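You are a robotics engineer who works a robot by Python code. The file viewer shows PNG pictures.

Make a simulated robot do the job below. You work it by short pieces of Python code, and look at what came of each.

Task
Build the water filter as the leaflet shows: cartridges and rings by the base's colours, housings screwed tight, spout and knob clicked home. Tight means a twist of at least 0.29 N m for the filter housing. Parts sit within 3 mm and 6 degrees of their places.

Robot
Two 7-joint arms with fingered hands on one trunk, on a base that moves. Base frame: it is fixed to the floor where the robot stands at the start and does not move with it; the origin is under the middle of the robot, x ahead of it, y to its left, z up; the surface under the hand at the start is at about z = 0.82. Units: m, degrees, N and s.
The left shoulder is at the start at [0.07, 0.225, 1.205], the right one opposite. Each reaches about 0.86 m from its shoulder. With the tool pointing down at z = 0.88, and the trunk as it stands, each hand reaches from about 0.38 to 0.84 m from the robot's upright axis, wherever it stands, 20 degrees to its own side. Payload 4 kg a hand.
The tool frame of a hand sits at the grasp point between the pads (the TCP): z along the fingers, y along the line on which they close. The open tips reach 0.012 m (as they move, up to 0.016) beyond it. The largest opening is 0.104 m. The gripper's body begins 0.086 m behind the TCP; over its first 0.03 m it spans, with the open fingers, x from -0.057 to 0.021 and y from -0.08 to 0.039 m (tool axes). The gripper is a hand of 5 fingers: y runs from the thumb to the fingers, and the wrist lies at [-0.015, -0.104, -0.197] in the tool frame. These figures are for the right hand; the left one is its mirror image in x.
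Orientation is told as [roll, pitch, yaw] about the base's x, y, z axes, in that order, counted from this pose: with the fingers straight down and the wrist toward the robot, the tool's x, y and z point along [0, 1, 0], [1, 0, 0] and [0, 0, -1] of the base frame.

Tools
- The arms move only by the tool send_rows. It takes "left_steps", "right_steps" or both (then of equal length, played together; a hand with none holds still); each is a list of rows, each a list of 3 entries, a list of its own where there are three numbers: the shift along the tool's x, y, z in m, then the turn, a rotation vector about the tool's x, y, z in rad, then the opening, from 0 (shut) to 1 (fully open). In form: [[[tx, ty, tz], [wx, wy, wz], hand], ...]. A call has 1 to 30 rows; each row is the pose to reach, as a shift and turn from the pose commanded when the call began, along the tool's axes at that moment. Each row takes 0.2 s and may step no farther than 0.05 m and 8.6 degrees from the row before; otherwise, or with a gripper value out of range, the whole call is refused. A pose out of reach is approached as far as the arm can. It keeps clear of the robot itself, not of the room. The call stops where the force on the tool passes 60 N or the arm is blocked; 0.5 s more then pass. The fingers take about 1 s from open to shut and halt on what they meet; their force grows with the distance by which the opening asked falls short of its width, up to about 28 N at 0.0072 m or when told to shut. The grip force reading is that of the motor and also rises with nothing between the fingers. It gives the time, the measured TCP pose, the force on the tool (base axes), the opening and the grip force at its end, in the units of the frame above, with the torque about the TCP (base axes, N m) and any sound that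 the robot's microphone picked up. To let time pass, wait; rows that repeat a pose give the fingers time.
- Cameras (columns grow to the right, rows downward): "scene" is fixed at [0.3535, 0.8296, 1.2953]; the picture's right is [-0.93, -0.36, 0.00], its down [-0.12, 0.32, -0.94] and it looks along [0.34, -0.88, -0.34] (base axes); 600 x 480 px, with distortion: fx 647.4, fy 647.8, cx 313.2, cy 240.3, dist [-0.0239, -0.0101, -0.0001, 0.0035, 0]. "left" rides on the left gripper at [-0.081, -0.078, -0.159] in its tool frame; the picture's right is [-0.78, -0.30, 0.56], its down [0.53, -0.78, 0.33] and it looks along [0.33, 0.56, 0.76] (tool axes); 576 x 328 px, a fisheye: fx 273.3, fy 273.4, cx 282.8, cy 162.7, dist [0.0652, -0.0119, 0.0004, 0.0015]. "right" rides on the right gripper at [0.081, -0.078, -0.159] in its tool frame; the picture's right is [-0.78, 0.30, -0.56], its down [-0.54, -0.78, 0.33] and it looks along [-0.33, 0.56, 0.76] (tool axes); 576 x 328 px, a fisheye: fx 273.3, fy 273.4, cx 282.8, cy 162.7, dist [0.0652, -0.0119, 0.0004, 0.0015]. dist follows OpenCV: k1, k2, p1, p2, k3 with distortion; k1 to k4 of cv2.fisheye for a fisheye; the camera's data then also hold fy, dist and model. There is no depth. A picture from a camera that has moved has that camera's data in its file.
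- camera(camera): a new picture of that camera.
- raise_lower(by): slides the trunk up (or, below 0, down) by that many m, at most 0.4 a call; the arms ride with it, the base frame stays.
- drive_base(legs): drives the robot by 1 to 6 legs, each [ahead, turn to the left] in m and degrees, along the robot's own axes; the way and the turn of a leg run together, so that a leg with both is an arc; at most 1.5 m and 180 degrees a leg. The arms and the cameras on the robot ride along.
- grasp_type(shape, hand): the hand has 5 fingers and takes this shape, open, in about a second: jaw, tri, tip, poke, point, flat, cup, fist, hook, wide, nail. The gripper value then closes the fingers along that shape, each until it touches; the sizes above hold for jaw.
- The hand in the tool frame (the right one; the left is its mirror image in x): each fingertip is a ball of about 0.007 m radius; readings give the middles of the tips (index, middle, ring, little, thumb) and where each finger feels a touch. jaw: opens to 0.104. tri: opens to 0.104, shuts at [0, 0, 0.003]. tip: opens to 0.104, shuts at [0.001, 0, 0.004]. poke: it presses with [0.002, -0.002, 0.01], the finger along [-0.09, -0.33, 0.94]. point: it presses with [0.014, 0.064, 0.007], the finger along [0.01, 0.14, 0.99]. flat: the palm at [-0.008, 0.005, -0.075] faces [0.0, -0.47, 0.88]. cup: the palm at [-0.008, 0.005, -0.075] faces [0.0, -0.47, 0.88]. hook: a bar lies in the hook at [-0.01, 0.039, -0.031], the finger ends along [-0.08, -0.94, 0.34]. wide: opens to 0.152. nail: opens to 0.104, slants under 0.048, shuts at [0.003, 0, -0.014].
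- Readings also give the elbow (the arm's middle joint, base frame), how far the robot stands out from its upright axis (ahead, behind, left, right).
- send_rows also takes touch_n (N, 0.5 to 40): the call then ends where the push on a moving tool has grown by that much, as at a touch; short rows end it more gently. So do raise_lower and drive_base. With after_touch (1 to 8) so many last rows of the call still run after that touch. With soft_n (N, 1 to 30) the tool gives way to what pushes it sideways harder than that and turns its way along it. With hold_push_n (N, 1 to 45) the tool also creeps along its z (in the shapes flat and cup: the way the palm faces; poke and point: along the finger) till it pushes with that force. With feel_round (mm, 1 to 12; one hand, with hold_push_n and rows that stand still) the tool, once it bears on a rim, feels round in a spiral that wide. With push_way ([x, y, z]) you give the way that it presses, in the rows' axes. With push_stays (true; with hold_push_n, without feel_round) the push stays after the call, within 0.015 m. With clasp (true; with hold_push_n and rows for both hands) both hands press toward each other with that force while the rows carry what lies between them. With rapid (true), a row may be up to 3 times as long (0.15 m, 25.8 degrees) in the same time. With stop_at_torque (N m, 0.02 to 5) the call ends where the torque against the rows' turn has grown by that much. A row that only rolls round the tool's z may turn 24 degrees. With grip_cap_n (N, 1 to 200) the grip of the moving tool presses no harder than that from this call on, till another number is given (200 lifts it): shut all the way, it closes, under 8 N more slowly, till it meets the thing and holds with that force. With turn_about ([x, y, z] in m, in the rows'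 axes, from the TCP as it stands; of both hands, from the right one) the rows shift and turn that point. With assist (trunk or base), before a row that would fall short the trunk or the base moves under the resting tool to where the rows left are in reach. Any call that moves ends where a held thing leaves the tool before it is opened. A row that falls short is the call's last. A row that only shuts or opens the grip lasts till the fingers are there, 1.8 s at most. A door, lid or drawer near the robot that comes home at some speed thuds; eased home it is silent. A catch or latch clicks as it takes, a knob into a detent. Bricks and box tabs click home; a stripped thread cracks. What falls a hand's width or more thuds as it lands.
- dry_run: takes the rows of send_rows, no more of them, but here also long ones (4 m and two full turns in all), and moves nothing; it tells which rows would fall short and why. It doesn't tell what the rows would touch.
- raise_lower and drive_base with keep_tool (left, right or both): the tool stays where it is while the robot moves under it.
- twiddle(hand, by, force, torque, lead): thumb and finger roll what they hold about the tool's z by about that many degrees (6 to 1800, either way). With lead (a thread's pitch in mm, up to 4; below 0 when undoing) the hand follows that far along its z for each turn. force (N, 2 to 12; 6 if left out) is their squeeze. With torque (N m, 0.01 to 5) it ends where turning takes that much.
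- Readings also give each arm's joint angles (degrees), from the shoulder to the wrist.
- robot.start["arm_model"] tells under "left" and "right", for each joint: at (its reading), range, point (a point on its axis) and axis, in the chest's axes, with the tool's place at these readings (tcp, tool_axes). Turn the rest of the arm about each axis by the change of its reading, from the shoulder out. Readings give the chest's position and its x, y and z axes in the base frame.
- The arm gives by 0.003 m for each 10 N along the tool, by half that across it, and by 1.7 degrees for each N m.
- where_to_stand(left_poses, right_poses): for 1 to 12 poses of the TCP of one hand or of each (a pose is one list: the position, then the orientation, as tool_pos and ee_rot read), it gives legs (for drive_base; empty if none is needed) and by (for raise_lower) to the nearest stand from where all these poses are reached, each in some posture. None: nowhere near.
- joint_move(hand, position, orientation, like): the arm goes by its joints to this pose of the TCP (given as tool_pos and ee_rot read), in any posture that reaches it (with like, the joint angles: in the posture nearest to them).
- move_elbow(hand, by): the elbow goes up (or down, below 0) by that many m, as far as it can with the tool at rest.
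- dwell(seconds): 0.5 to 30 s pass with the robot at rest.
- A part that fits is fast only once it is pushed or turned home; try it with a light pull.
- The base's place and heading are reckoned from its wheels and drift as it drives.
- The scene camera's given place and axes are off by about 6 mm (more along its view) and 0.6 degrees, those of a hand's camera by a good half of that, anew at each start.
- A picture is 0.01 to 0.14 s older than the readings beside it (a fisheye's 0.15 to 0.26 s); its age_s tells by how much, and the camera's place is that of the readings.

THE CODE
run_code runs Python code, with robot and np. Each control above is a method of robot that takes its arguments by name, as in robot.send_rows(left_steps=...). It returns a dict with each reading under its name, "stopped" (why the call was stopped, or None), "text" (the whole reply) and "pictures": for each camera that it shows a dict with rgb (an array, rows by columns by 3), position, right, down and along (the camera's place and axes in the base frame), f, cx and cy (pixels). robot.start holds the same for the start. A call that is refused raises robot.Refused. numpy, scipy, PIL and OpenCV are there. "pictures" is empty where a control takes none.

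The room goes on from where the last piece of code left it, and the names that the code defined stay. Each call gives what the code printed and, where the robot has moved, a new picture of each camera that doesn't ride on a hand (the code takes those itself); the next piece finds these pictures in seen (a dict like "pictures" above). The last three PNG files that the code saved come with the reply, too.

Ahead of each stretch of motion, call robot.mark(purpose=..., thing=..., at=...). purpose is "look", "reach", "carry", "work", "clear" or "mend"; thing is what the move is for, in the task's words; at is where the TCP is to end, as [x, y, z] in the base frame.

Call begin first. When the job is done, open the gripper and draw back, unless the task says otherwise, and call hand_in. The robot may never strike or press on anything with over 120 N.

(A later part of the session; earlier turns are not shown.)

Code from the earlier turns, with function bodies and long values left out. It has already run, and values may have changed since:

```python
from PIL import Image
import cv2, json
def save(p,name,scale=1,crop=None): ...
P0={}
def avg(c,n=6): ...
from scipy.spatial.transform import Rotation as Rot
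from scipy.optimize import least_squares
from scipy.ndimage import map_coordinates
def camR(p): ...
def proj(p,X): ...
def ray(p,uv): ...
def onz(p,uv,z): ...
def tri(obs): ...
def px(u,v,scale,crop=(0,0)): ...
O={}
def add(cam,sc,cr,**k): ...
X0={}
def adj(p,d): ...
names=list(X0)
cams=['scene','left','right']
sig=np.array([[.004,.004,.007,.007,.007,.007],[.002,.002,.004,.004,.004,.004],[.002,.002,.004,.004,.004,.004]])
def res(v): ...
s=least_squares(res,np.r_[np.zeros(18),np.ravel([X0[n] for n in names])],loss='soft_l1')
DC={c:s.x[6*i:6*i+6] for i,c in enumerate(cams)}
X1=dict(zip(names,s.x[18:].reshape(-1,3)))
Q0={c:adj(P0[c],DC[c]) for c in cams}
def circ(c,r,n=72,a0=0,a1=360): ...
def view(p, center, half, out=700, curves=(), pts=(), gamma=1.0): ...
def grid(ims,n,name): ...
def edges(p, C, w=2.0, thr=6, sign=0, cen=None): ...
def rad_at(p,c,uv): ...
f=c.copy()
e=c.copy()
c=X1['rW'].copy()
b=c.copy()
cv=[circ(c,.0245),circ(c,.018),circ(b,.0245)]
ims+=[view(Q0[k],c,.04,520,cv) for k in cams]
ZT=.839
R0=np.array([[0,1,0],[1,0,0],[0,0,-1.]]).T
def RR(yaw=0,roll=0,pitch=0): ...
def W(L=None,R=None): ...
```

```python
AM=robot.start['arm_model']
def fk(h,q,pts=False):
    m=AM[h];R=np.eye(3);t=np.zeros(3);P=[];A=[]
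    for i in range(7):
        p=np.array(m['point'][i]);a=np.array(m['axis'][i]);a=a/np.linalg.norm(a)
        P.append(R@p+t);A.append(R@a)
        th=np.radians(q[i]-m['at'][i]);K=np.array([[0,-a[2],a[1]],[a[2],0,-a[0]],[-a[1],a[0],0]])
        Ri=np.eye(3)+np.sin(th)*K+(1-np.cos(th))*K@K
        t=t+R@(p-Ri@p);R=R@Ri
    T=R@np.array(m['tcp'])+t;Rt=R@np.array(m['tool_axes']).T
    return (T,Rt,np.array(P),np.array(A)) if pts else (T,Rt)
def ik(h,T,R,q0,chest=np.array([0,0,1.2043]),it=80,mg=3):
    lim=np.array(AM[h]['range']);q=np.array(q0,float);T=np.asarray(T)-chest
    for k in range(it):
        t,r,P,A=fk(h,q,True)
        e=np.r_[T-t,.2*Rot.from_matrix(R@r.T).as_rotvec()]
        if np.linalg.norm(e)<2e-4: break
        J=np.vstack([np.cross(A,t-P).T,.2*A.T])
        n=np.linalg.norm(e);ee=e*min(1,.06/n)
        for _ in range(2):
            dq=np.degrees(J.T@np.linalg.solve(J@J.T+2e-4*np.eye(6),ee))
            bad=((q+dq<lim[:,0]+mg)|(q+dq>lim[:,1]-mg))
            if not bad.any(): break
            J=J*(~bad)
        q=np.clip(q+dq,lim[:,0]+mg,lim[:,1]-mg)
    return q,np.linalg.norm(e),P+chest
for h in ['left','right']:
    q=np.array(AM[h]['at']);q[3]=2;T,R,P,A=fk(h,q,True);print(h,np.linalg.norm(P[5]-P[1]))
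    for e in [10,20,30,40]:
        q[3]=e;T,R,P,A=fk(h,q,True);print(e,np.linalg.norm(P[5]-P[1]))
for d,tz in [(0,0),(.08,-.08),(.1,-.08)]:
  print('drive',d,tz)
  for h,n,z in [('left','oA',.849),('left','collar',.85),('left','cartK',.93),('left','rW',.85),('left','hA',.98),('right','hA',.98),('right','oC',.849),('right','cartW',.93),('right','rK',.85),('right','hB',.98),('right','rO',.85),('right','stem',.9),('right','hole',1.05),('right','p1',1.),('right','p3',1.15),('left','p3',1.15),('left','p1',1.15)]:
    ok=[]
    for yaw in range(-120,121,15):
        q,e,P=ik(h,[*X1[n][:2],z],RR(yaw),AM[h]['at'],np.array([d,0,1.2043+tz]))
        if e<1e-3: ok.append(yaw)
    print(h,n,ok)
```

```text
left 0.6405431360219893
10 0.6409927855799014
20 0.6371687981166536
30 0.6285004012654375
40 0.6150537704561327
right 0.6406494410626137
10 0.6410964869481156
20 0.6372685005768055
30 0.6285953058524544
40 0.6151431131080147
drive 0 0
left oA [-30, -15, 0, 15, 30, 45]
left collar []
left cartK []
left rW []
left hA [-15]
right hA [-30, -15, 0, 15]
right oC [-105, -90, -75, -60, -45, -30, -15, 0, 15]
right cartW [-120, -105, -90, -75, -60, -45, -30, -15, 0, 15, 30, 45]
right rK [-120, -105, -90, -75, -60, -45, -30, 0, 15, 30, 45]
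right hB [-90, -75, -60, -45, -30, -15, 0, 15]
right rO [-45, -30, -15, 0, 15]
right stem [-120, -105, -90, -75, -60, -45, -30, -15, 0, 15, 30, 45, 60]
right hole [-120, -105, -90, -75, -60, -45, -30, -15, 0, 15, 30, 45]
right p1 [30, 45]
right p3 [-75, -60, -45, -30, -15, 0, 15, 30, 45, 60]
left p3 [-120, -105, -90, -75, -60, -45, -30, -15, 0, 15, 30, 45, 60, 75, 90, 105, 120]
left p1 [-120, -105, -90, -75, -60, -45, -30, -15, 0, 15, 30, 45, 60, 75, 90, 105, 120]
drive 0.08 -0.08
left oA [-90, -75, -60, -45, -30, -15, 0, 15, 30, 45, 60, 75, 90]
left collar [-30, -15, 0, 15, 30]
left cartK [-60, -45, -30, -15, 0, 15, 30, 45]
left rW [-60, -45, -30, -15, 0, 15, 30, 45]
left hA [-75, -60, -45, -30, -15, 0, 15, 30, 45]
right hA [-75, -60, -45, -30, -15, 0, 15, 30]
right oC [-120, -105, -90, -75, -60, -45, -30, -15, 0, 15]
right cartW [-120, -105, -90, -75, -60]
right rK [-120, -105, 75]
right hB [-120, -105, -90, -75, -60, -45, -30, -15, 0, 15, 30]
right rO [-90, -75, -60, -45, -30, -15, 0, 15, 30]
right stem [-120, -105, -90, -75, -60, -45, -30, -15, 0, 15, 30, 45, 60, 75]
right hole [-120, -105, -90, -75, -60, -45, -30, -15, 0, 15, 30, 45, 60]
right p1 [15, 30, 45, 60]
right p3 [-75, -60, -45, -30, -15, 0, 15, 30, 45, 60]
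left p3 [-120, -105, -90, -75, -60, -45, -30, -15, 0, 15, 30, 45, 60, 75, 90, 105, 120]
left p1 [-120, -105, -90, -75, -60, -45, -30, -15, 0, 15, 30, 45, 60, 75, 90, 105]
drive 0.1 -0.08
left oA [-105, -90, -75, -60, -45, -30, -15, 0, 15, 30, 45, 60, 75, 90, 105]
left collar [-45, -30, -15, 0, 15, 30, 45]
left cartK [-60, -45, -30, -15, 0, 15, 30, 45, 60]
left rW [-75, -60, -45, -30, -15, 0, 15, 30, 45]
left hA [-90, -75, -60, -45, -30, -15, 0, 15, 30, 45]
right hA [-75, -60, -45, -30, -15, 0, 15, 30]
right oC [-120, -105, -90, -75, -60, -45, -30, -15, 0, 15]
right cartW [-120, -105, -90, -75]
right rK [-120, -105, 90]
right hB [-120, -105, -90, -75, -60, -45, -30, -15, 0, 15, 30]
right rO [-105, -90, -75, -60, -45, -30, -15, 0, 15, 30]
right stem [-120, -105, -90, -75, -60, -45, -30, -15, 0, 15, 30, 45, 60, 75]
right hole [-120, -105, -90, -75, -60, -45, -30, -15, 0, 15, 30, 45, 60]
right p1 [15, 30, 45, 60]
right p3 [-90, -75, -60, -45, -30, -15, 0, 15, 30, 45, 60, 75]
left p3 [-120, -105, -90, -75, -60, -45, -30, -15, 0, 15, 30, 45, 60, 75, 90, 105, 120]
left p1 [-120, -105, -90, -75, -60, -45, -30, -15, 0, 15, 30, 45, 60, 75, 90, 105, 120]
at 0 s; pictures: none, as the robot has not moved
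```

```python
S=lambda u,v:(Q0['scene'],px(u,v,2.5));Lf=lambda u,v:(Q0['left'],px(u,v,2.5));Rg=lambda u,v:(Q0['right'],px(u,v,2.5))
print('shelf back',tri([S(620,95),Rg(1140,62)]));print('shelf front',tri([S(1020,112),Rg(1133,315)]))
print('leaf TR',tri([S(527,295),Rg(850,15)]));print('leaf BL',tri([S(165,895),Lf(742,297)]));print('leaf BR',tri([Lf(1150,152),Rg(548,278)]))
print('tray back corner',tri([S(265,822),Lf(760,298)]))
print('tray corners',[onz(*S(*uv),ZT)[0] for uv in [(270,872),(1425,675),(965,555),(820,1190)]])
print('tub',onz(*S(970,550),.82),onz(*S(1450,668),.82))
for z in [.2,.3,.4,.5]: print('low shelf',z,[ (onz(*S(*uv),z)[0][:2]@np.array([[.948,-.317],[-.317,-.948]])).round(3) for uv in [(1405,1025),(1290,1190)]])
CMD={}
def meas(r,h): 
    e=r[h+'_ee_rot'];return np.array(r[h+'_tool_pos']),RR(e[2],e[0],e[1])
for h in ['left','right']: CMD[h]=[np.array(AM[h]['tcp'])+[0,0,1.2043],RR(0),1.0]
def row(h,T,R,o,base=None):
    T0,R_0=(base or CMD[h])[:2]
    return [(R_0.T@(np.asarray(T)-T0)).tolist(),Rot.from_matrix(R_0.T@R).as_rotvec().tolist(),float(o)]
def dry(h,wps):
    r=robot.dry_run(**{h+'_steps':[row(h,T,R,1) for T,R in wps]});return r['text']
for x in [.70,.73,.75,.77,.79]:
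    print(x,dry('left',[([x,.17,1.0],RR(0)),([x,.17,.93],RR(0))]))
print(dry('right',[([.34,-.16,1.05],RR(0)),([.34,-.16,.93],RR(0))]))
print(dry('right',[([.30,-.256,1.05],RR(0)),([.30,-.256,.85],RR(0))]))
```

```text
shelf back (array([ 0.9593, -0.3518,  1.2152]), [[-0.1, -0.9], [-0.8, 0.5]])
shelf front (array([ 0.6121, -0.236 ,  1.2174]), [[-0.4, -1.4], [-3.2, 2.6]])
leaf TR (array([ 0.966 , -0.2029,  1.0833]), [[-0.4, -0.9], [-0.7, 0.8]])
leaf BL (array([0.959 , 0.2381, 0.8251]), [[0.0, 0.0], [-0.0, -0.0]])
leaf BR (array([ 0.8211, -0.1539,  0.8326]), [[-0.2, -0.5], [-0.4, 0.4]])
tray back corner (array([0.9062, 0.2105, 0.8675]), [[-0.2, -0.1], [0.1, 0.1]])
tray corners [array([0.9034, 0.2148, 0.839 ]), array([ 0.32  , -0.2993,  0.839 ]), array([ 0.6893, -0.4325,  0.839 ]), array([0.534 , 0.3398, 0.839 ])]
tub [[ 0.7029 -0.5002  0.82  ]] [[ 0.3018 -0.367   0.82  ]]
low shelf 0.2 [array([0.523, 0.71 ]), array([0.51 , 0.375])]
low shelf 0.3 [array([0.482, 0.563]), array([0.47 , 0.258])]
low shelf 0.4 [array([0.44 , 0.415]), array([0.43 , 0.141])]
low shelf 0.5 [array([0.399, 0.268]), array([0.389, 0.025])]
0.7 every row is in reach
left fingertips at the last pose, as now bent (base frame): [[0.758, 0.164, 0.928], [0.759, 0.181, 0.927], [0.76, 0.198, 0.931], [0.757, 0.213, 0.95], [0.641, 0.17, 0.929]]
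0.73 every row is in reach
left fingertips at the last pose, as now bent (base frame): [[0.788, 0.164, 0.928], [0.789, 0.181, 0.927], [0.79, 0.198, 0.931], [0.787, 0.213, 0.95], [0.671, 0.17, 0.929]]
0.75 every row is in reach
left fingertips at the last pose, as now bent (base frame): [[0.808, 0.164, 0.928], [0.809, 0.181, 0.927], [0.81, 0.198, 0.931], [0.807, 0.213, 0.95], [0.691, 0.17, 0.929]]
0.77 every row is in reach
left fingertips at the last pose, as now bent (base frame): [[0.828, 0.164, 0.928], [0.829, 0.181, 0.927], [0.83, 0.198, 0.931], [0.827, 0.213, 0.95], [0.711, 0.17, 0.929]]
0.79 every row is in reach
left fingertips at the last pose, as now bent (base frame): [[0.848, 0.164, 0.928], [0.849, 0.181, 0.927], [0.85, 0.198, 0.931], [0.847, 0.213, 0.95], [0.731, 0.17, 0.929]]
right hand would fall short: row 1, 2 (row 1: joint 4 at its end (1 is at the shoulder); short by 0.063 m and 0.0 degrees; the last pose is in reach with the trunk moved by 0.1 m; with assist the robot looks for a place from which the rows are in reach)
right fingertips at the last pose, as now bent (base frame): [[0.398, -0.154, 0.928], [0.399, -0.171, 0.927], [0.399, -0.188, 0.931], [0.397, -0.203, 0.95], [0.281, -0.16, 0.929]]
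right hand would fall short: row 1, 2 (row 1: joint 4 at its end (1 is at the shoulder); short by 0.104 m and 0.0 degrees; the last pose is in reach with the trunk moved by 0.05 m; with assist the robot looks for a place from which the rows are in reach)
right fingertips at the last pose, as now bent (base frame): [[0.358, -0.25, 0.848], [0.359, -0.267, 0.847], [0.359, -0.284, 0.851], [0.357, -0.299, 0.87], [0.241, -0.256, 0.849]]
at 0 s; pictures: scene
```

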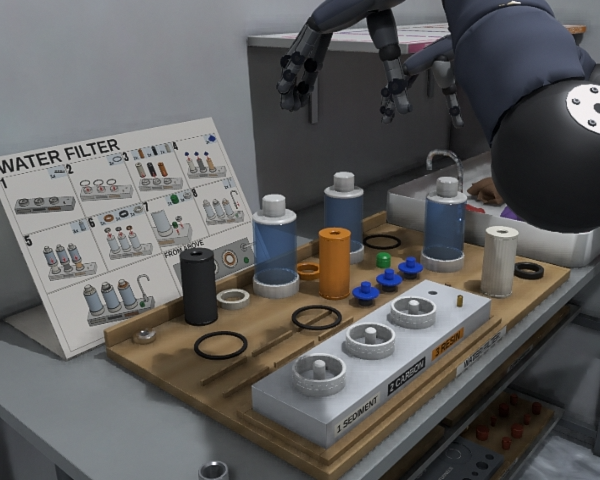

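```python
YT=-18.5
def Rz(a): return Rot.from_euler('z',a,degrees=True).as_matrix()
def ikw(h,T,R,q0,st,mg=5,it=60):
    M=Rz(st[2]);c=np.array([st[0],st[1],st[3]])
    q,e,P=ik(h,M.T@(np.asarray(T)-c),M.T@R,q0,np.zeros(3),it,mg)
    return q,e,P@M.T+c
def yawrange(h,T,st):
    ok=[]
    y0=st[2]+(-20 if h=='left' else 20)
    y0=round((y0-YT)/15)*15
    for sg in [1,-1]:
        q=np.array(AM[h]['at'])
        for k in range(0 if sg==1 else 1,11):
            psi=y0+sg*k*15
            q2,e,P=ikw(h,T,RR(psi+YT),q,st)
            if e<1.5e-3 and q2[3]>15: ok.append(psi);q=q2
    ok=sorted(ok);out=[];
    for v in ok:
        if out and v-out[-1][1]==15: out[-1][1]=v
        else: out.append([v,v])
    return out
import time;t0=time.time()
tasks=[('left','collar',.85),('left','rW',.85),('left','hA',.98),('left','cartW',.93),('left','p1',.89),('left','p1',1.03),('left','p1',1.17),('left','p2',.89),('left','p2',1.03),('left','p2',1.17),('left','p3',1.0),('left','hole',.9),
('right','oC',.85),('right','cartW',.93),('right','rK',.85),('right','rO',.85),('right','p1',.98),('right','p2',1.03),('right','p2',1.17),('right','p3',.89),('right','p3',1.03),('right','p3',1.17),('right','stem',.9),('right','hole',1.05)]
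sts=[(.09,0,0,1.2043),(.08,-.007,-10,1.2043),(.05,-.008,-18.5,1.2043)]
for h,n,z in tasks:
    print(h,n,z,[yawrange(h,[*X1[n][:2],z],st) for st in sts])
print(time.time()-t0)
```

```text
left collar 0.85 [[[0, 45]], [[-15, 60]], [[-15, 75]]]
left rW 0.85 [[[-30, 60]], [[-60, 75]], [[-60, 75]]]
left hA 0.98 [[[-60, 60]], [[-75, 90]], [[-75, 90]]]
left cartW 0.93 [[[-150, 30]], [[-165, 60]], [[-165, 60]]]
left p1 0.89 [[[-150, 120]], [[-165, 105]], [[-165, 120]]]
left p1 1.03 [[[-150, 135]], [[-165, 120]], [[-165, 120]]]
left p1 1.17 [[[-135, 150]], [[-135, 120]], [[-120, 90]]]
left p2 0.89 [[[-150, 90]], [[-165, 90]], [[-165, 90]]]
left p2 1.03 [[[-150, 120]], [[-165, 0], [30, 105]], [[-165, 0], [45, 105]]]
left p2 1.17 [[[-150, 135]], [[-165, 120]], [[-150, 120]]]
left p3 1.0 [[[-150, 120]], [[-165, -30], [30, 75]], [[-165, -30], [45, 90]]]
left hole 0.9 [[[-150, 75]], [[-165, 75]], [[-165, 75]]]
right oC 0.85 [[[-105, 45]], [[-105, 30]], [[-75, 30]]]
right cartW 0.93 [[[-105, -45]], [[-120, -15], [60, 75]], [[-135, 75]]]
right rK 0.85 [[[-105, -75], [75, 120]], [[-120, -45], [60, 60]], [[-135, 0], [30, 60]]]
right rO 0.85 [[[-75, 45]], [[-45, 45]], [[0, 30]]]
right p1 0.98 [[[45, 75]], [], []]
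right p2 1.03 [[[-15, 90], [120, 120]], [[30, 75]], [[75, 75]]]
right p2 1.17 [[[-15, 90]], [[30, 75]], []]
right p3 0.89 [[[-105, 90]], [[-30, 90]], [[0, 75]]]
right p3 1.03 [[[-105, 90]], [[-30, 75], [105, 120]], [[0, 75]]]
right p3 1.17 [[[-75, 90]], [[-30, 75], [135, 150]], [[0, 75]]]
right stem 0.9 [[[-105, 105]], [[-120, 105]], [[-30, 75], [105, 105]]]
right hole 1.05 [[[-105, 75]], [[-120, 75]], [[-60, 75], [105, 105]]]
34.3152232170105
at 0 s; pictures: none, as the robot has not moved
```

```python
from scipy.spatial.transform import Slerp
from scipy.interpolate import CubicSpline
LOG=[];PICS=[];LAST={'r':robot.start}
def ang(Ra,Rb): return np.degrees(np.linalg.norm(Rot.from_matrix(Ra.T@Rb).as_rotvec()))
def plan(h,wps,vmax=.04,amax=7.5,blend=.04,ease=True,n=None):
    # wps: list of (T,R,o); None keeps the value. Returns dense poses with rounded corners, sampled to rows
    P=[tuple(CMD[h])]
    for w in wps:
        w=list(w)+[None]*(3-len(w));P.append(tuple(P[-1][i] if w[i] is None else (np.asarray(w[i],float) if i<2 else w[i]) for i in range(3)))
    c=[max(np.linalg.norm(b[0]-a[0])/vmax,ang(a[1],b[1])/amax,abs(b[2]-a[2])/.3,1e-3) for a,b in zip(P,P[1:])]
    s=np.r_[0,np.cumsum(c)];g=np.linspace(0,s[-1],600)
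    T=np.stack([np.interp(g,s,[p[0][k] for p in P]) for k in range(3)],1)
    for i in range(1,len(P)-1):
        la=np.linalg.norm(P[i][0]-P[i-1][0]);lb=np.linalg.norm(P[i+1][0]-P[i][0])
        if min(la,lb)<1e-4: continue
        fa=min(.5,blend/la);fb=min(.5,blend/lb);sa=s[i]-fa*c[i-1];sb=s[i]+fb*c[i]
        A=P[i][0]+(P[i-1][0]-P[i][0])*fa;B=P[i][0]+(P[i+1][0]-P[i][0])*fb
        m=(g>=sa)&(g<=sb);t=((g[m]-sa)/(sb-sa))[:,None];T[m]=(1-t)**2*A+2*t*(1-t)*P[i][0]+t*t*B
    Rs=Slerp(s,Rot.from_matrix([p[1] for p in P]))(np.clip(g,0,s[-1]));o=np.interp(g,s,[p[2] for p in P])
    dc=np.maximum.reduce([np.linalg.norm(np.diff(T,axis=0),axis=1)/vmax,np.degrees((Rs[:-1].inv()*Rs[1:]).magnitude())/amax,np.abs(np.diff(o))/.3])+1e-9
    C=np.r_[0,np.cumsum(dc)]
    N=n or max(1,int(np.ceil(C[-1]+(1.4 if ease else 0))))
    w=np.ones(N)
    if ease and N>=3: w[0]=.55;w[-1]=.35;w[-2]=.75 if N>3 else 1
    f=np.cumsum(w)/w.sum()*C[-1];gi=np.clip(np.interp(f,C,g),0,s[-1]);gi[-1]=s[-1]
    Rr=Slerp(s,Rot.from_matrix([p[1] for p in P]))(gi).as_matrix()
    return [(np.array([np.interp(x,g,T[:,k]) for k in range(3)]),Rr[i],float(np.interp(x,g,o))) for i,x in enumerate(gi)]
def show(r,hs=('left','right')):
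    for h in hs:
        print(h,'pos',r[h+'_tool_pos'],'cmd',CMD[h][0],'rot',r[h+'_ee_rot'],'F',r[h+'_force'],'Tq',r[h+'_wrist_torque'],'open',r[h+'_opening'],'grip',r[h+'_gripper_force'],'q',r[h+'_joint angles'],'elb',r[h+'_elbow'])
    std=set(robot.start.keys())
    print('t',r['t'],'stopped',r['stopped'],{k:v for k,v in r.items() if k not in std})
def sync(h,r=None):
    T,R=meas(r or LAST['r'],h);CMD[h][0]=T;CMD[h][1]=R
def send(left=None,right=None,quiet=False,**kw):
    D={k:v for k,v in dict(left=left,right=right).items() if v}
    N=max(len(v) for v in D.values())
    D={k:list(v)+[v[-1]]*(N-len(v)) for k,v in D.items()}
    for i in range(0,N,30):
        a={h+'_steps':[row(h,*p) for p in v[i:i+30]] for h,v in D.items()}
        r=robot.send_rows(**a,**kw);LAST['r']=r;LOG.append(r)
        for h,v in D.items():
            CMD[h]=list(v[i:i+30][-1])
            if r['stopped'] or any(k in kw for k in ('hold_push_n','soft_n','feel_round')): sync(h,r)
        if r['stopped']: break
    if not quiet: show(r,list(D))
    return r
EPOCH=[0]
def snap(c,n=3):
    ps=[robot.camera(camera=c)['pictures'][c] for i in range(n)]
    p=dict(ps[-1]);p['rgb']=np.mean([q['rgb'].astype(float) for q in ps],0).round().astype(np.uint8)
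    p['cam']=c;p['epoch']=EPOCH[0];p['id']=len(PICS);p['r']=LAST['r']
    if c!='scene': p['cmd']=[np.copy(x) for x in CMD[c]]
    PICS.append(p);return p
for c in cams:
    p=P0[c];p.update(cam=c,epoch=0,id=len(PICS),r=robot.start);PICS.append(p)
robot.mark(purpose='reach',thing='O-rings (right hand first clear of the wall shelf)',at=[.46,-.2125,1.10])
r=send(right=plan('right',[([.46,-.2125,1.10],RR(0))]))
print(r['text'])
p=snap('right');save(p,'r.png',2.5)
```

```text
right pos [0.4592, -0.2114, 1.0996] cmd [ 0.46   -0.2125  1.1   ] rot [-0.1, -0.2, 0.0] F [-0.2, -0.9, -0.3] Tq [0.0, 0.0, 0.0] open 0.1038 grip 0.1 q [70.3, 54.8, -46.8, 131.8, -117.0, 103.2, -118.2] elb [0.2613, -0.4871, 1.1524]
t 1.4 stopped None {"right joints allow a turn about the tool's z of": [310.0, -40.0]}
t: 1.4
left_tool_pos: [0.5697, 0.1714, 1.1855]
left_ee_rot: [0.1, 0.1, 0.1]
left_force: [-0.4, -0.6, 0.8]
left_wrist_torque: [0.0, 0.0, -0.03]
left_opening: 0.1037
left_gripper_force: 0.1
left_shape: jaw
left_fingertips: [[-0.0056, 0.0583, 0.0028], [0.0111, 0.0591, 0.0036], [0.0283, 0.0598, 0.0], [0.0436, 0.0577, -0.0189], [-0.0002, -0.0593, 0.0028]]
left_joint angles: [85.3, 35.6, -50.4, 101.6, 59.0, -106.4, 49.7]
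left_elbow: [0.3447, 0.4054, 1.1967]
right_tool_pos: [0.4592, -0.2114, 1.0996]
right_ee_rot: [-0.1, -0.2, 0.0]
right_force: [-0.2, -0.9, -0.3]
right_wrist_torque: [0.0, 0.0, 0.0]
right_opening: 0.1038
right_gripper_force: 0.1
right_shape: jaw
right_fingertips: [[0.0067, 0.0578, 0.0029], [-0.0115, 0.0591, 0.0036], [-0.0277, 0.0592, 0.0007], [-0.0426, 0.0571, -0.0188], [-0.0009, -0.0601, 0.0016]]
right_joint angles: [70.3, 54.8, -46.8, 131.8, -117.0, 103.2, -118.2]
right_elbow: [0.2613, -0.4871, 1.1524]
right joints allow a turn about the tool's z of: [310.0, -40.0]
trunk travel left (down, up): [-0.7, 0.24]
robot x, y, heading: [-0.0027, 0.0012, -0.1]
stands out: [0.647, 0.27, 0.484, 0.561]
chest position: [0.0012, -0.0004, 1.2054]
chest axes: [[1.0, 0.0, -0.0002], [0.0, 1.0, 0.0], [0.0002, 0.0, 1.0]]
at 1 s; pictures: scene, r.png
```

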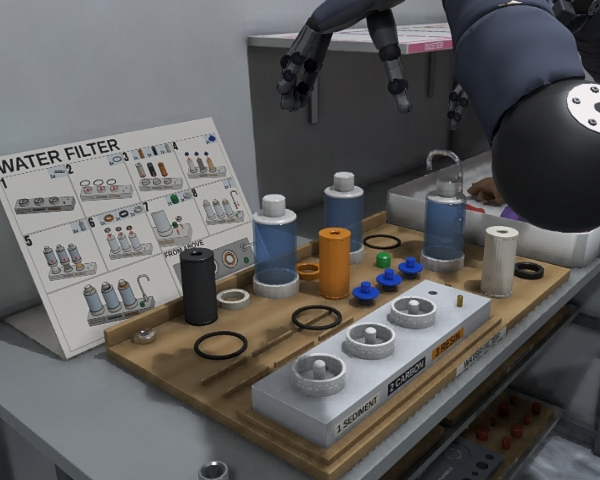

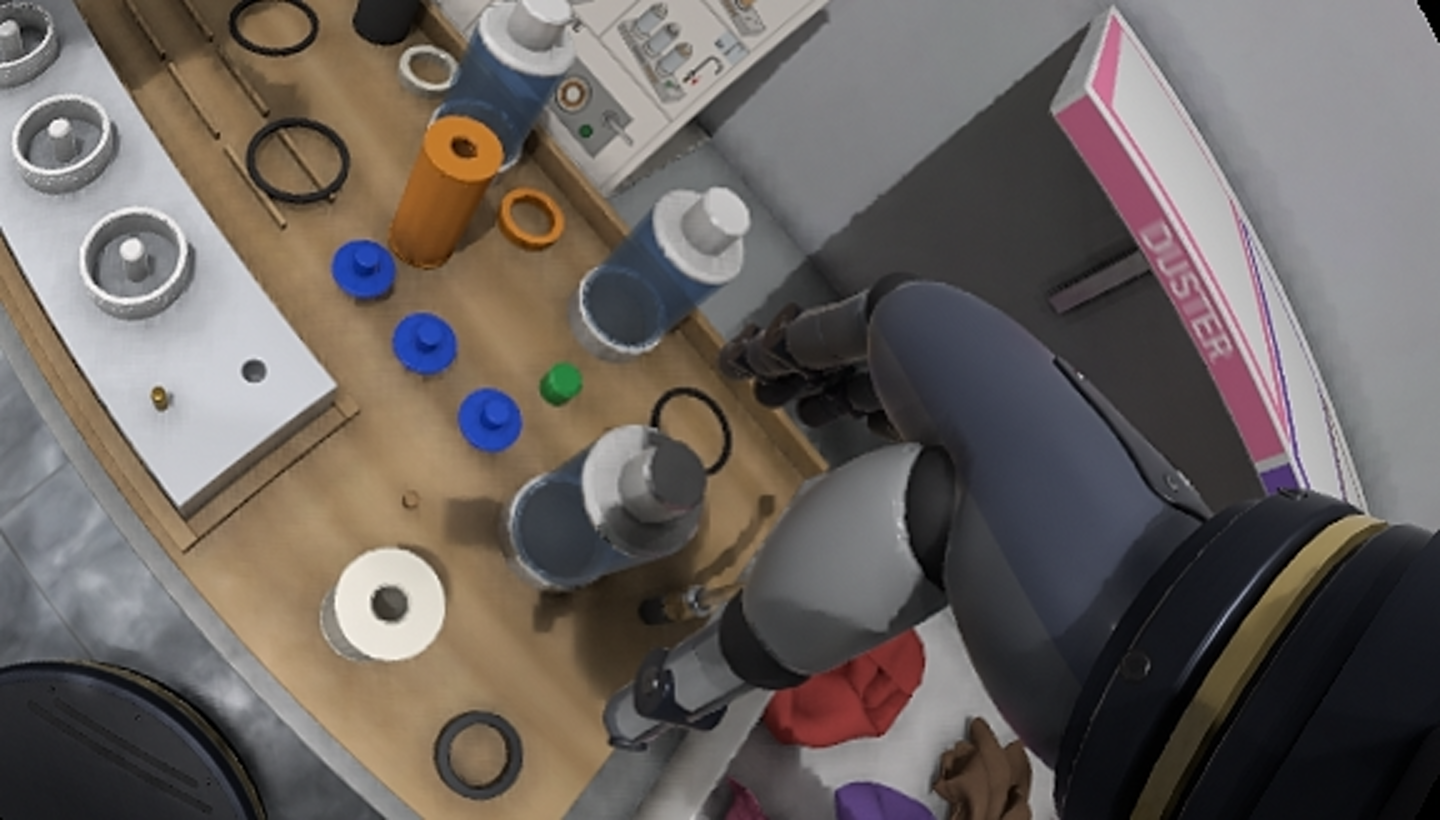

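```python
robot.mark(purpose='reach',thing='O-ring on the rails (stand within reach of all parts)',at=[.671,.063,1.186])
r=robot.drive_base(legs=[[.08,-10]]);LAST['r']=r;LOG.append(r)
EPOCH[0]=1
sync('left');sync('right');show(r);print(r['robot x, y, heading'],r['chest position'],r['chest axes'])
pl=snap('left',5);pr=snap('right',5);ps=snap('scene',5)
save(pl,'l.png',2.5);save(pr,'r.png',2.5)
```

```text
left pos [0.6732, 0.0648, 1.1869] cmd [0.6732 0.0648 1.1869] rot [0.0, -0.2, -10.1] F [-0.4, 0.2, 0.9] Tq [0.0, -0.02, -0.01] open 0.1039 grip 0.0 q [85.3, 35.6, -50.4, 101.6, 59.0, -106.5, 49.7] elb [0.4946, 0.3333, 1.1944]
right pos [0.4968, -0.2944, 1.0989] cmd [ 0.4968 -0.2944  1.0989] rot [0.0, 0.0, -9.8] F [-0.3, 1.0, 0.5] Tq [-0.03, -0.03, -0.04] open 0.1038 grip 0.1 q [70.3, 54.8, -46.7, 131.6, -116.9, 103.2, -118.4] elb [0.2593, -0.5331, 1.151]
t 3.1 stopped None {}
[0.0816, -0.0066, -10.0] [0.08, -0.0066, 1.2067] [[0.9849, -0.1731, 0.0017], [0.1731, 0.9849, -0.0005], [-0.0016, 0.0008, 1.0]]
at 3 s; pictures: scene, l.png, r.png
```

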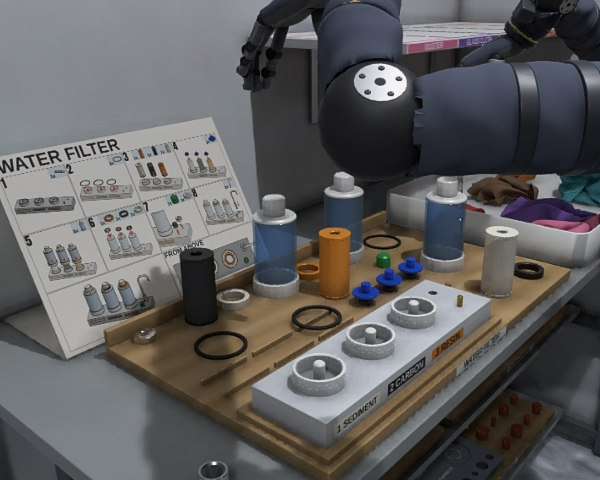

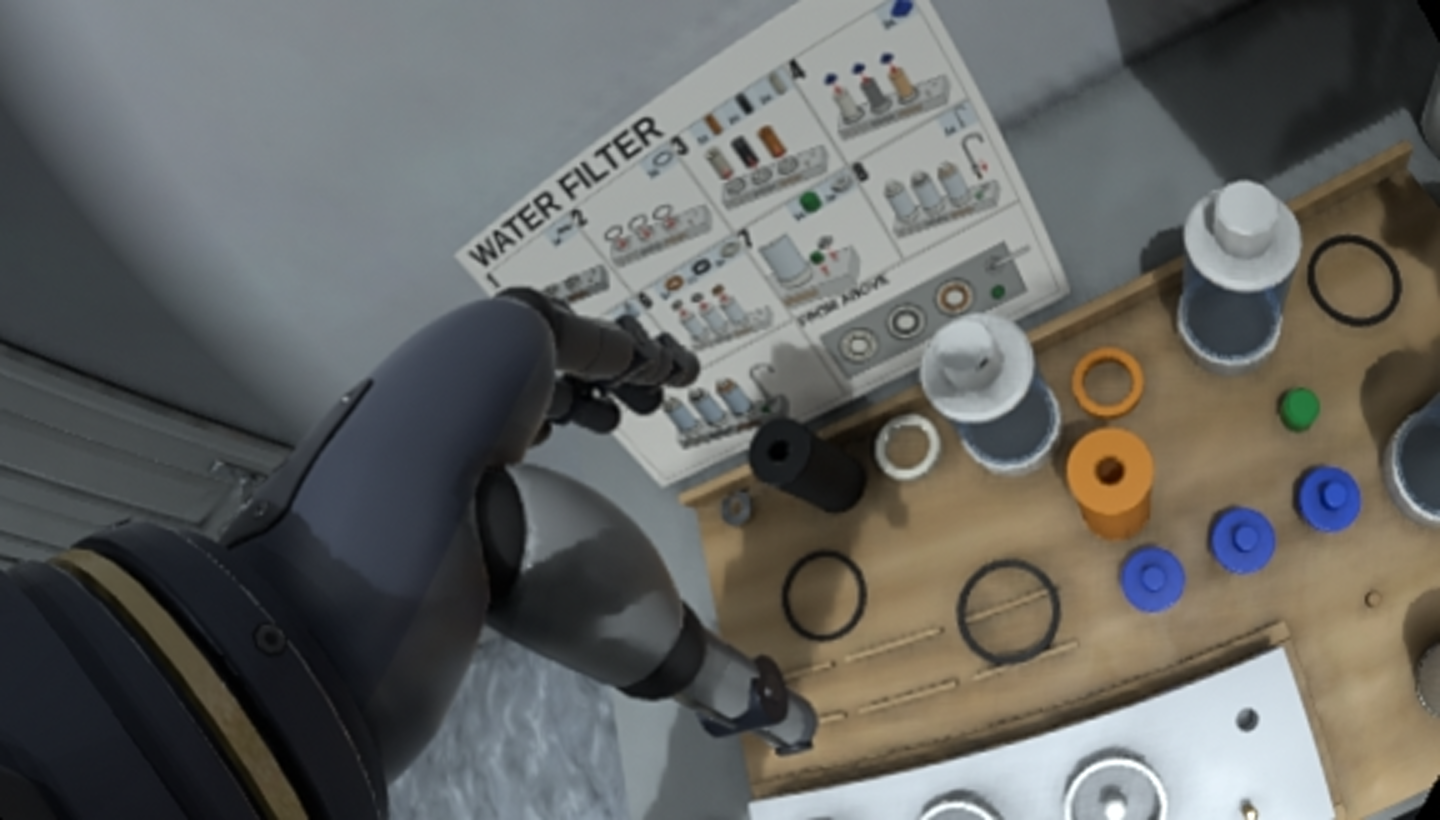

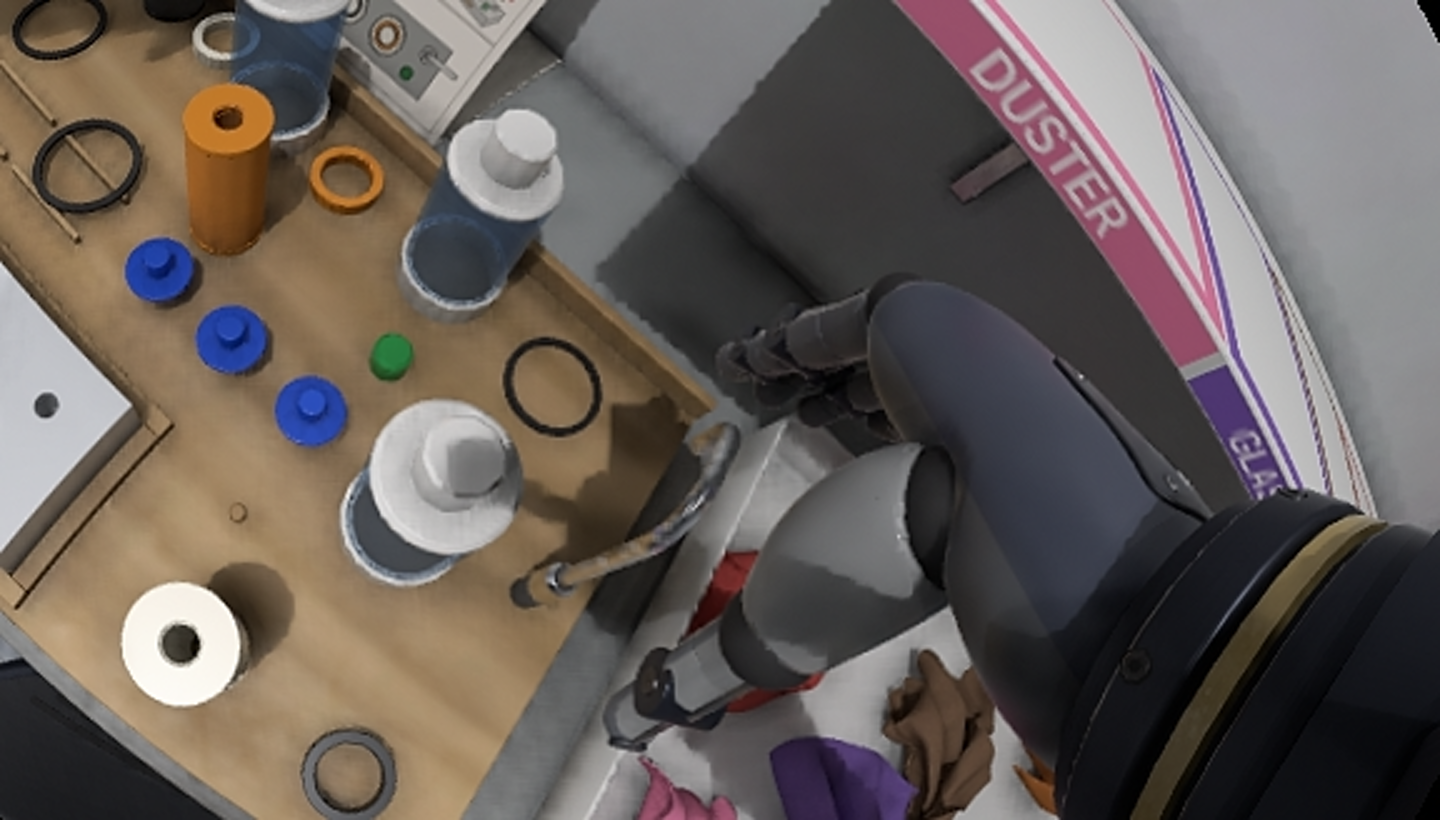

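```python
from scipy.ndimage import gaussian_filter
def samp(p,S):
    if 'fl' not in p: p['fl']=p['rgb'].astype(np.float32)
    sh=S.shape[:-1];S2=S.reshape(-1,sh[-1],2).astype(np.float32)
    out=[cv2.remap(p['fl'],S2[i:i+30000,:,0],S2[i:i+30000,:,1],cv2.INTER_CUBIC,borderMode=cv2.BORDER_REPLICATE) for i in range(0,len(S2),30000)]
    return np.concatenate(out).reshape(*sh,3)
def chan(I,ch):
    if ch=='blue': return I[...,2]-.5*(I[...,0]+I[...,1])
    if ch=='green': return I[...,1]-.5*(I[...,0]+I[...,2])
    if ch=='orange': return I[...,0]-I[...,2]
    return I.mean(-1)
def fitc(p,c,r,kind,ch='gray',wid=.006,search=6,arcs=None,N=72,w=1.6,rfix=False,thr=5):
    # kind: 'dark'/'bright' ridge of width wid; 'in+' (inside brighter) / 'in-' edge
    c=np.array(c,float);p=p;H,Wd=p['rgb'].shape[:2]
    a=np.radians(np.arange(N)*360/N)
    if arcs: a=np.concatenate([np.radians(np.arange(a0,a1,360/N)) for a0,a1 in arcs])
    U=np.stack([np.cos(a),np.sin(a),0*a],1);Tn=np.stack([-np.sin(a),np.cos(a),0*a],1)
    def geo(c,r):
        uv=proj(p,c+r*U);t=proj(p,c+r*U+1e-4*Tn)-uv;t/=np.linalg.norm(t,axis=1)[:,None];n=np.stack([t[:,1],-t[:,0]],1)
        n*=np.sign(np.sum(n*(uv-proj(p,c)),1))[:,None];return uv,n
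    uv,n=geo(c,r);ins=lambda uv:(uv[:,0]>3)&(uv[:,1]>3)&(uv[:,0]<Wd-4)&(uv[:,1]<H-4)
    if ins(uv).mean()<.45: return None
    hw=max(.9,.5*wid*p['f']/np.linalg.norm(c-p['position']))
    def resp(S,n):
        f=lambda k:chan(samp(p,S+k*n),ch)
        if kind in('dark','bright'):
            v=(f(hw+.7)+f(-hw-.7)-f(hw-.7)-f(-hw+.7))/2;return v if kind=='dark' else -v
        v=f(-.7)-f(.7);return v if kind=='in+' else -v
    if search:
        g=np.arange(-search,search+.1,.75);D=np.stack(np.meshgrid(g,g),-1).reshape(-1,2)
        v=resp(uv[None]+D[:,None],n[None]);sc=(np.tanh(v/25)*ins(uv)).mean(1);d=D[sc.argmax()]
        c=onz(p,proj(p,c)+d,c[2])[0]
    for it in range(3):
        uv,n=geo(c,r);s=np.arange(-w,w+.01,.1)
        v=resp(uv[:,None]+s[None,:,None]*n[:,None],n[:,None]);k=v.argmax(1)
        ok=(v.max(1)>thr)&(k>0)&(k<len(s)-1)&ins(uv)
        if ok.sum()<12: return None
        E=uv+s[k][:,None]*n
        f=lambda x:np.sum((proj(p,np.r_[x[:2],c[2]]+(r if rfix else x[2])*U[ok])-E[ok])*n[ok],1)
        so=least_squares(f,[c[0],c[1],r],loss='cauchy',f_scale=.3,x_scale=.001);c=np.r_[so.x[:2],c[2]];r=r if rfix else so.x[2]
    e=f(so.x);good=np.abs(e)<.6
    return dict(c=c,r=r,uv=proj(p,c)[0],frac=good.sum()/len(a),rms=e[good].std() if good.any() else 9,E=E[ok][good])
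LM={}
for n in ['oA','oB','oC']: LM[n]=dict(c=X1[n].copy(),r=.034,kind='dark',wid=.006)
for n in ['p1','p2','p3']: LM[n]=dict(c=np.r_[X1[n][:2],.8985],r=.028,kind='bright',wid=.004)
LM['hole']=dict(c=X1['hole'].copy(),r=.0066,kind='in-')
for n in ['cap1','cap2','cap3']: LM[n]=dict(c=np.r_[X1[n][:2],.858],r=.0213,kind='in+',ch='blue')
for n in ['cartO','cartW','cartK']: LM[n]=dict(c=X1[n].copy(),r=.008,kind='in-')
LM['rW']=dict(c=X1['rW'].copy(),r=.0228,kind='bright',wid=.0065)
LM['rO']=dict(c=X1['rO'].copy(),r=.0228,kind='bright',wid=.0065,ch='orange')
LM['rK']=dict(c=np.r_[X1['rK'][:2],.846],r=.0228,kind='dark',wid=.009)
LM['green']=dict(c=np.r_[X1['green'][:2],.851],r=.012,kind='in+',ch='green')
PD={}  # per-picture correction
EP={0:np.zeros(3),1:np.zeros(3)}
def cal(p,DCx=None,PDx=None,EPx=None):
    DCx=DCx or DC;PDx=PD if PDx is None else PDx;EPx=EPx or EP
    q=adj(p,DCx[p['cam']])
    if p['cam']!='scene':
        d=PDx.get(p['id'],np.zeros(6));R=camR(q);T=np.array(p['r'][p['cam']+'_tool_pos']);M=Rot.from_rotvec(d[3:]).as_matrix()
        pos=T+d[:3]+M@(q['position']-T);R=M@R
        e=EPx[p['epoch']];M=Rz(np.degrees(e[2]));pos=M@pos+[e[0],e[1],0];R=M@R
        q['position']=pos;q['right'],q['down'],q['along']=R.T
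    return q
OBS={}
def observe(p,names=None,search=6,minfrac=.6,verbose=True):
    q=cal(p);out=[]
    for n in names or LM:
        L=LM[n]
        if L.get('gone'): continue
        if (L['c']-q['position'])@q['along']<.02: continue
        f=fitc(q,L['c'],L['r'],L['kind'],L.get('ch','gray'),L.get('wid',.006),search,w=L.get('w',1.6))
        if f and f['frac']>minfrac and abs(f['r']/L['r']-1)<.15:
            OBS[(p['id'],n)]=f['uv'];out.append(f"{n} d={((f['c']-L['c'])[:2]*1000).round(1)} r={f['r']*1000:.1f} f={f['frac']:.2f}")
        else: OBS.pop((p['id'],n),None)
    if verbose: print(p['id'],p['cam'],' | '.join(out))
for p in PICS: observe(p)
```

```text
0 scene oA d=[ 0.6 -0.5] r=33.9 f=1.00 | oB d=[0.1 0.1] r=33.8 f=1.00 | oC d=[0.5 0.4] r=33.9 f=0.97 | p1 d=[ 1.4 -1.2] r=28.9 f=0.82 | p2 d=[ 0.9 -2.3] r=28.9 f=0.88 | p3 d=[ 0.5 -3.6] r=28.5 f=0.96 | hole d=[0.  0.3] r=6.5 f=1.00 | cap1 d=[-0.6 -0.9] r=21.8 f=0.62 | cap2 d=[-0. -1.] r=21.6 f=0.64 | cap3 d=[-0.5  0. ] r=21.8 f=0.67 | cartO d=[-1.   2.5] r=7.1 f=0.85 | cartW d=[0.1 1.4] r=7.4 f=0.93 | cartK d=[-1.3  2.5] r=7.6 f=0.75 | rW d=[-0.1  0.5] r=22.0 f=0.65 | rO d=[0.4 2. ] r=22.1 f=0.74 | rK d=[1.1 7.2] r=22.5 f=0.71 | green d=[  6.2 -25.1] r=10.9 f=0.61
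1 left oA d=[1.  0.3] r=33.9 f=1.00 | oB d=[0.6 0.1] r=34.0 f=1.00 | oC d=[ 0. -2.] r=34.1 f=0.65 | p1 d=[1.2 0.9] r=28.6 f=0.96 | p2 d=[0.3 0.3] r=28.3 f=1.00 | p3 d=[ 0.2 -0.6] r=28.4 f=1.00 | hole d=[-0.1  0.2] r=6.7 f=1.00 | cap1 d=[-0.2 -0.4] r=21.2 f=1.00 | cap2 d=[ 0.1 -0.2] r=21.4 f=1.00 | cap3 d=[-0.4 -0.6] r=21.2 f=1.00 | cartO d=[-0.6  0.6] r=8.1 f=1.00 | cartK d=[-0.2  0.4] r=8.1 f=0.99 | rW d=[0.6 0.2] r=22.3 f=1.00 | rO d=[ 0.7 -0.3] r=22.2 f=0.78 | green d=[ 1.6 -5.9] r=12.6 f=0.75
2 right oA d=[0.4 1. ] r=33.9 f=1.00 | oB d=[0.4 0.5] r=34.1 f=0.97 | oC d=[ 0.9 -0.8] r=34.0 f=1.00 | hole d=[0.1 0.1] r=6.8 f=1.00 | cap1 d=[0.3 0.2] r=21.1 f=1.00 | cap2 d=[0.5 0.2] r=21.0 f=1.00 | cap3 d=[ 0.2 -0.3] r=21.0 f=0.99 | cartO d=[ 0.3 -0.1] r=8.3 f=1.00 | rW d=[0.1 1. ] r=22.2 f=0.86 | rO d=[0.5 0.5] r=22.1 f=0.99 | green d=[ 2.6 -2.3] r=12.7 f=0.88
3 right oA d=[-6.3  0.9] r=33.7 f=0.69 | oB d=[-5.8  0.9] r=33.8 f=0.97 | oC d=[-6.   1.4] r=33.8 f=0.74 | p2 d=[-4.7  1.6] r=28.4 f=1.00 | p3 d=[-4.8  0.4] r=28.4 f=1.00 | hole d=[-5.2  0.7] r=6.8 f=1.00 | cap1 d=[-5.7  0.9] r=21.2 f=1.00 | cap2 d=[-5.4  1.1] r=21.1 f=1.00 | cap3 d=[-5.8  1. ] r=21.1 f=1.00 | cartO d=[-6.3  0.6] r=7.9 f=0.88 | cartW d=[-5.2 -0.3] r=8.1 f=0.93 | rW d=[-7.5  1.3] r=21.8 f=0.96 | rO d=[-6.7  1.3] r=21.9 f=1.00 | rK d=[-4.8  2. ] r=22.3 f=1.00 | green d=[-1.5 -1.1] r=12.7 f=0.90
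4 left oA d=[-1.3  3.1] r=34.2 f=1.00 | oB d=[-2.3  2.1] r=34.2 f=0.96 | oC d=[-2.1 -2.3] r=34.4 f=1.00 | hole d=[-4.   1.5] r=6.7 f=1.00 | cap1 d=[-3.3  1.1] r=21.2 f=1.00 | cap2 d=[-3.3  0.8] r=21.4 f=1.00 | cap3 d=[-4.   0.2] r=21.3 f=1.00 | cartO d=[-3.4  2.2] r=8.3 f=1.00 | cartK d=[-1.4  3.2] r=7.9 f=1.00 | rW d=[-0.9  2.6] r=22.4 f=0.99 | rO d=[-1.6  0.9] r=22.5 f=1.00 | green d=[-2.6 -3.7] r=13.0 f=0.92
5 right oA d=[-0.8  8.2] r=34.4 f=0.67 | oB d=[-1.8  6.1] r=34.4 f=0.96 | oC d=[-0.3  2.5] r=34.3 f=1.00 | hole d=[-3.1  4.3] r=6.8 f=1.00 | cap1 d=[-2.1  5. ] r=21.3 f=1.00 | cap2 d=[-1.9  4.6] r=21.3 f=0.97 | cap3 d=[-2.2  3.7] r=21.2 f=1.00 | cartO d=[-1.7  4.9] r=8.2 f=0.94 | cartW d=[-3.5  1.5] r=7.9 f=0.96 | rW d=[-0.2  6.7] r=22.4 f=1.00 | rO d=[-0.3  4.9] r=22.4 f=1.00 | rK d=[-2.7  3.5] r=22.5 f=0.85 | green d=[1.6 2.3] r=12.9 f=0.93
6 scene oA d=[ 0.6 -0.5] r=33.9 f=1.00 | oB d=[0.2 0. ] r=33.8 f=1.00 | oC d=[0.4 0.5] r=33.8 f=1.00 | p1 d=[ 0.9 -1.6] r=28.4 f=0.90 | p2 d=[ 0.8 -2.3] r=28.9 f=0.88 | p3 d=[ 0.4 -3.5] r=28.5 f=0.96 | hole d=[0.1 0.2] r=6.5 f=1.00 | cap1 d=[-0.5 -1.1] r=21.8 f=0.65 | cap2 d=[-0.1 -1.3] r=21.5 f=0.75 | cap3 d=[-0.2 -0.7] r=21.6 f=0.76 | cartO d=[-1.1  2.5] r=7.2 f=0.83 | cartW d=[0.2 1.5] r=7.4 f=0.99 | cartK d=[0.4 0.7] r=8.4 f=0.88 | rW d=[-0.2  0.6] r=21.9 f=0.62 | rO d=[-0.   1.9] r=21.9 f=0.65 | rK d=[1.  7.2] r=22.4 f=0.74 | green d=[  5.  -20.6] r=12.6 f=0.64
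at 3 s; pictures: none, as the robot has not moved
```

```python
for c in ['left','right']:
    for i in range(3):
        r=robot.camera(camera=c);p=r['pictures'][c];print(r.get('t'),p['age_s'],p['position'],p['along'])
    p=snap(c);observe(p)
print(r['text'])
for p in PICS: print(p['id'],p['cam'],p['position'],p['along'],p['age_s'],p['r'].get(p['cam']+'_tool_pos'))
```

```text
None 0.202 [ 0.5813 -0.0021  1.3466] [ 0.6067  0.2315 -0.7605]
None 0.202 [ 0.5813 -0.0021  1.3466] [ 0.6067  0.2315 -0.7605]
None 0.202 [ 0.5813 -0.0021  1.3466] [ 0.6067  0.2315 -0.7605]
7 left oA d=[-1.3  3.1] r=34.2 f=1.00 | oB d=[-2.3  2.1] r=34.2 f=0.96 | oC d=[-2.2 -2.3] r=34.5 f=1.00 | hole d=[-4.   1.5] r=6.8 f=1.00 | cap1 d=[-3.3  1.1] r=21.2 f=1.00 | cap2 d=[-3.3  0.8] r=21.4 f=1.00 | cap3 d=[-3.9  0.1] r=21.3 f=1.00 | cartO d=[-3.4  2.2] r=8.3 f=0.99 | cartK d=[-1.4  3.2] r=7.9 f=0.97 | rW d=[-0.9  2.6] r=22.4 f=0.99 | rO d=[-1.5  0.8] r=22.4 f=1.00 | green d=[-2.6 -3.9] r=12.8 f=0.92
None 0.204 [ 0.4339 -0.2007  1.2586] [ 0.4911 -0.4243 -0.7608]
None 0.204 [ 0.4339 -0.2007  1.2586] [ 0.4911 -0.4243 -0.7608]
None 0.204 [ 0.4339 -0.2007  1.2586] [ 0.4911 -0.4243 -0.7608]
8 right oA d=[-0.7  8.1] r=34.4 f=0.67 | oB d=[-1.8  6.1] r=34.3 f=0.94 | oC d=[-0.3  2.5] r=34.3 f=1.00 | hole d=[-3.1  4.3] r=6.8 f=1.00 | cap1 d=[-2.2  5.1] r=21.3 f=1.00 | cap2 d=[-1.9  4.6] r=21.3 f=0.99 | cap3 d=[-2.2  3.7] r=21.2 f=1.00 | cartO d=[-1.7  4.9] r=8.2 f=0.94 | cartW d=[-3.5  1.5] r=7.9 f=0.96 | rW d=[-0.2  6.7] r=22.4 f=1.00 | rO d=[-0.3  5. ] r=22.4 f=1.00 | rK d=[-2.8  3.6] r=22.5 f=0.85 | green d=[1.6 2.5] r=13.0 f=0.97
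taken
0 scene [0.3535 0.8296 1.2953] [ 0.3409 -0.8756 -0.3422] 0.126 None
1 left [0.4935 0.0912 1.3443] [ 0.5552  0.3337 -0.7618] 0.216 [0.5695, 0.1714, 1.1858]
2 right [ 0.4956 -0.1302  1.2607] [ 0.5553 -0.3347 -0.7613] 0.185 [0.5735, -0.2125, 1.1018]
3 right [ 0.3808 -0.1303  1.2579] [ 0.5566 -0.3342 -0.7606] 0.186 [0.4592, -0.2114, 1.0996]
4 left [ 0.5813 -0.0021  1.3466] [ 0.6067  0.2315 -0.7605] 0.202 [0.6732, 0.0648, 1.1869]
5 right [ 0.4339 -0.2007  1.2586] [ 0.4911 -0.4243 -0.7608] 0.204 [0.4968, -0.2944, 1.0989]
6 scene [0.3535 0.8296 1.2953] [ 0.3409 -0.8756 -0.3422] 0.078 None
7 left [ 0.5813 -0.0021  1.3466] [ 0.6067  0.2315 -0.7605] 0.202 [0.6732, 0.0648, 1.1869]
8 right [ 0.4339 -0.2007  1.2586] [ 0.4911 -0.4243 -0.7608] 0.204 [0.4968, -0.2944, 1.0989]
at 3 s; pictures: none, as the robot has not moved
```

```python
def settle():
    r=robot.dwell(seconds=.5);LAST['r']=r;LOG.append(r);return r
r=settle();show(r)
for k in list(OBS):
    if k[0] in (3,4,5,7,8): del OBS[k]
for c in ['left','right']:
    p=snap(c);print(p['position'],p['along']);observe(p)
```

```text
left pos [0.6734, 0.0634, 1.1856] cmd [0.6732 0.0648 1.1869] rot [0.0, -0.1, -10.1] F [-0.4, -0.3, -0.2] Tq [0.02, 0.0, -0.01] open 0.1039 grip 0.0 q [85.3, 35.6, -50.4, 101.7, 59.0, -106.5, 49.7] elb [0.4946, 0.3333, 1.1944]
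right pos [0.497, -0.2949, 1.099] cmd [ 0.4968 -0.2944  1.0989] rot [0.0, 0.0, -9.9] F [0.2, 1.0, 0.2] Tq [-0.01, -0.01, -0.01] open 0.1038 grip 0.0 q [70.3, 54.8, -46.7, 131.6, -116.9, 103.2, -118.4] elb [0.2593, -0.5331, 1.151]
t 3.7 stopped None {'left_mean force': [0.13, -0.16, 0.2], 'right_mean force': [-0.31, 0.26, 0.02]}
[ 0.5831 -0.0026  1.3451] [ 0.6042  0.2327 -0.7621]
9 left oA d=[-1.   2.1] r=33.9 f=1.00 | oB d=[-1.4  1.8] r=34.0 f=0.96 | oC d=[-1.6  0.2] r=34.2 f=1.00 | hole d=[-1.9  1.5] r=6.8 f=1.00 | cap1 d=[-2.   1.4] r=21.1 f=1.00 | cap2 d=[-1.9  1.6] r=21.2 f=1.00 | cap3 d=[-2.4  1. ] r=21.2 f=1.00 | cartO d=[-2.3  2.2] r=8.2 f=0.92 | cartK d=[-2.   2.3] r=8.2 f=1.00 | rW d=[-1.2  2.1] r=22.3 f=0.88 | rO d=[-1.5  1.7] r=22.1 f=1.00 | green d=[-1.4 -2.2] r=12.8 f=0.93
[ 0.435  -0.201   1.2585] [ 0.4886 -0.4253 -0.7618]
10 right oA d=[-1.2  4.3] r=34.2 f=0.68 | oB d=[-1.3  3.3] r=34.2 f=0.97 | oC d=[-0.3  1.6] r=34.1 f=1.00 | hole d=[-1.6  2.4] r=6.8 f=1.00 | cap1 d=[-1.4  2.9] r=21.2 f=1.00 | cap2 d=[-1.   2.7] r=21.2 f=0.99 | cap3 d=[-1.2  2.1] r=21.1 f=1.00 | cartO d=[-1.4  2.2] r=8.1 f=0.93 | cartW d=[-1.6  0.3] r=8.0 f=0.86 | rW d=[-1.2  3.6] r=22.2 f=0.99 | rO d=[-0.8  2.8] r=22.2 f=1.00 | rK d=[-1.2  2.5] r=22.5 f=0.89 | green d=[2.3 0.8] r=12.9 f=0.94
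at 4 s; pictures: scene
```

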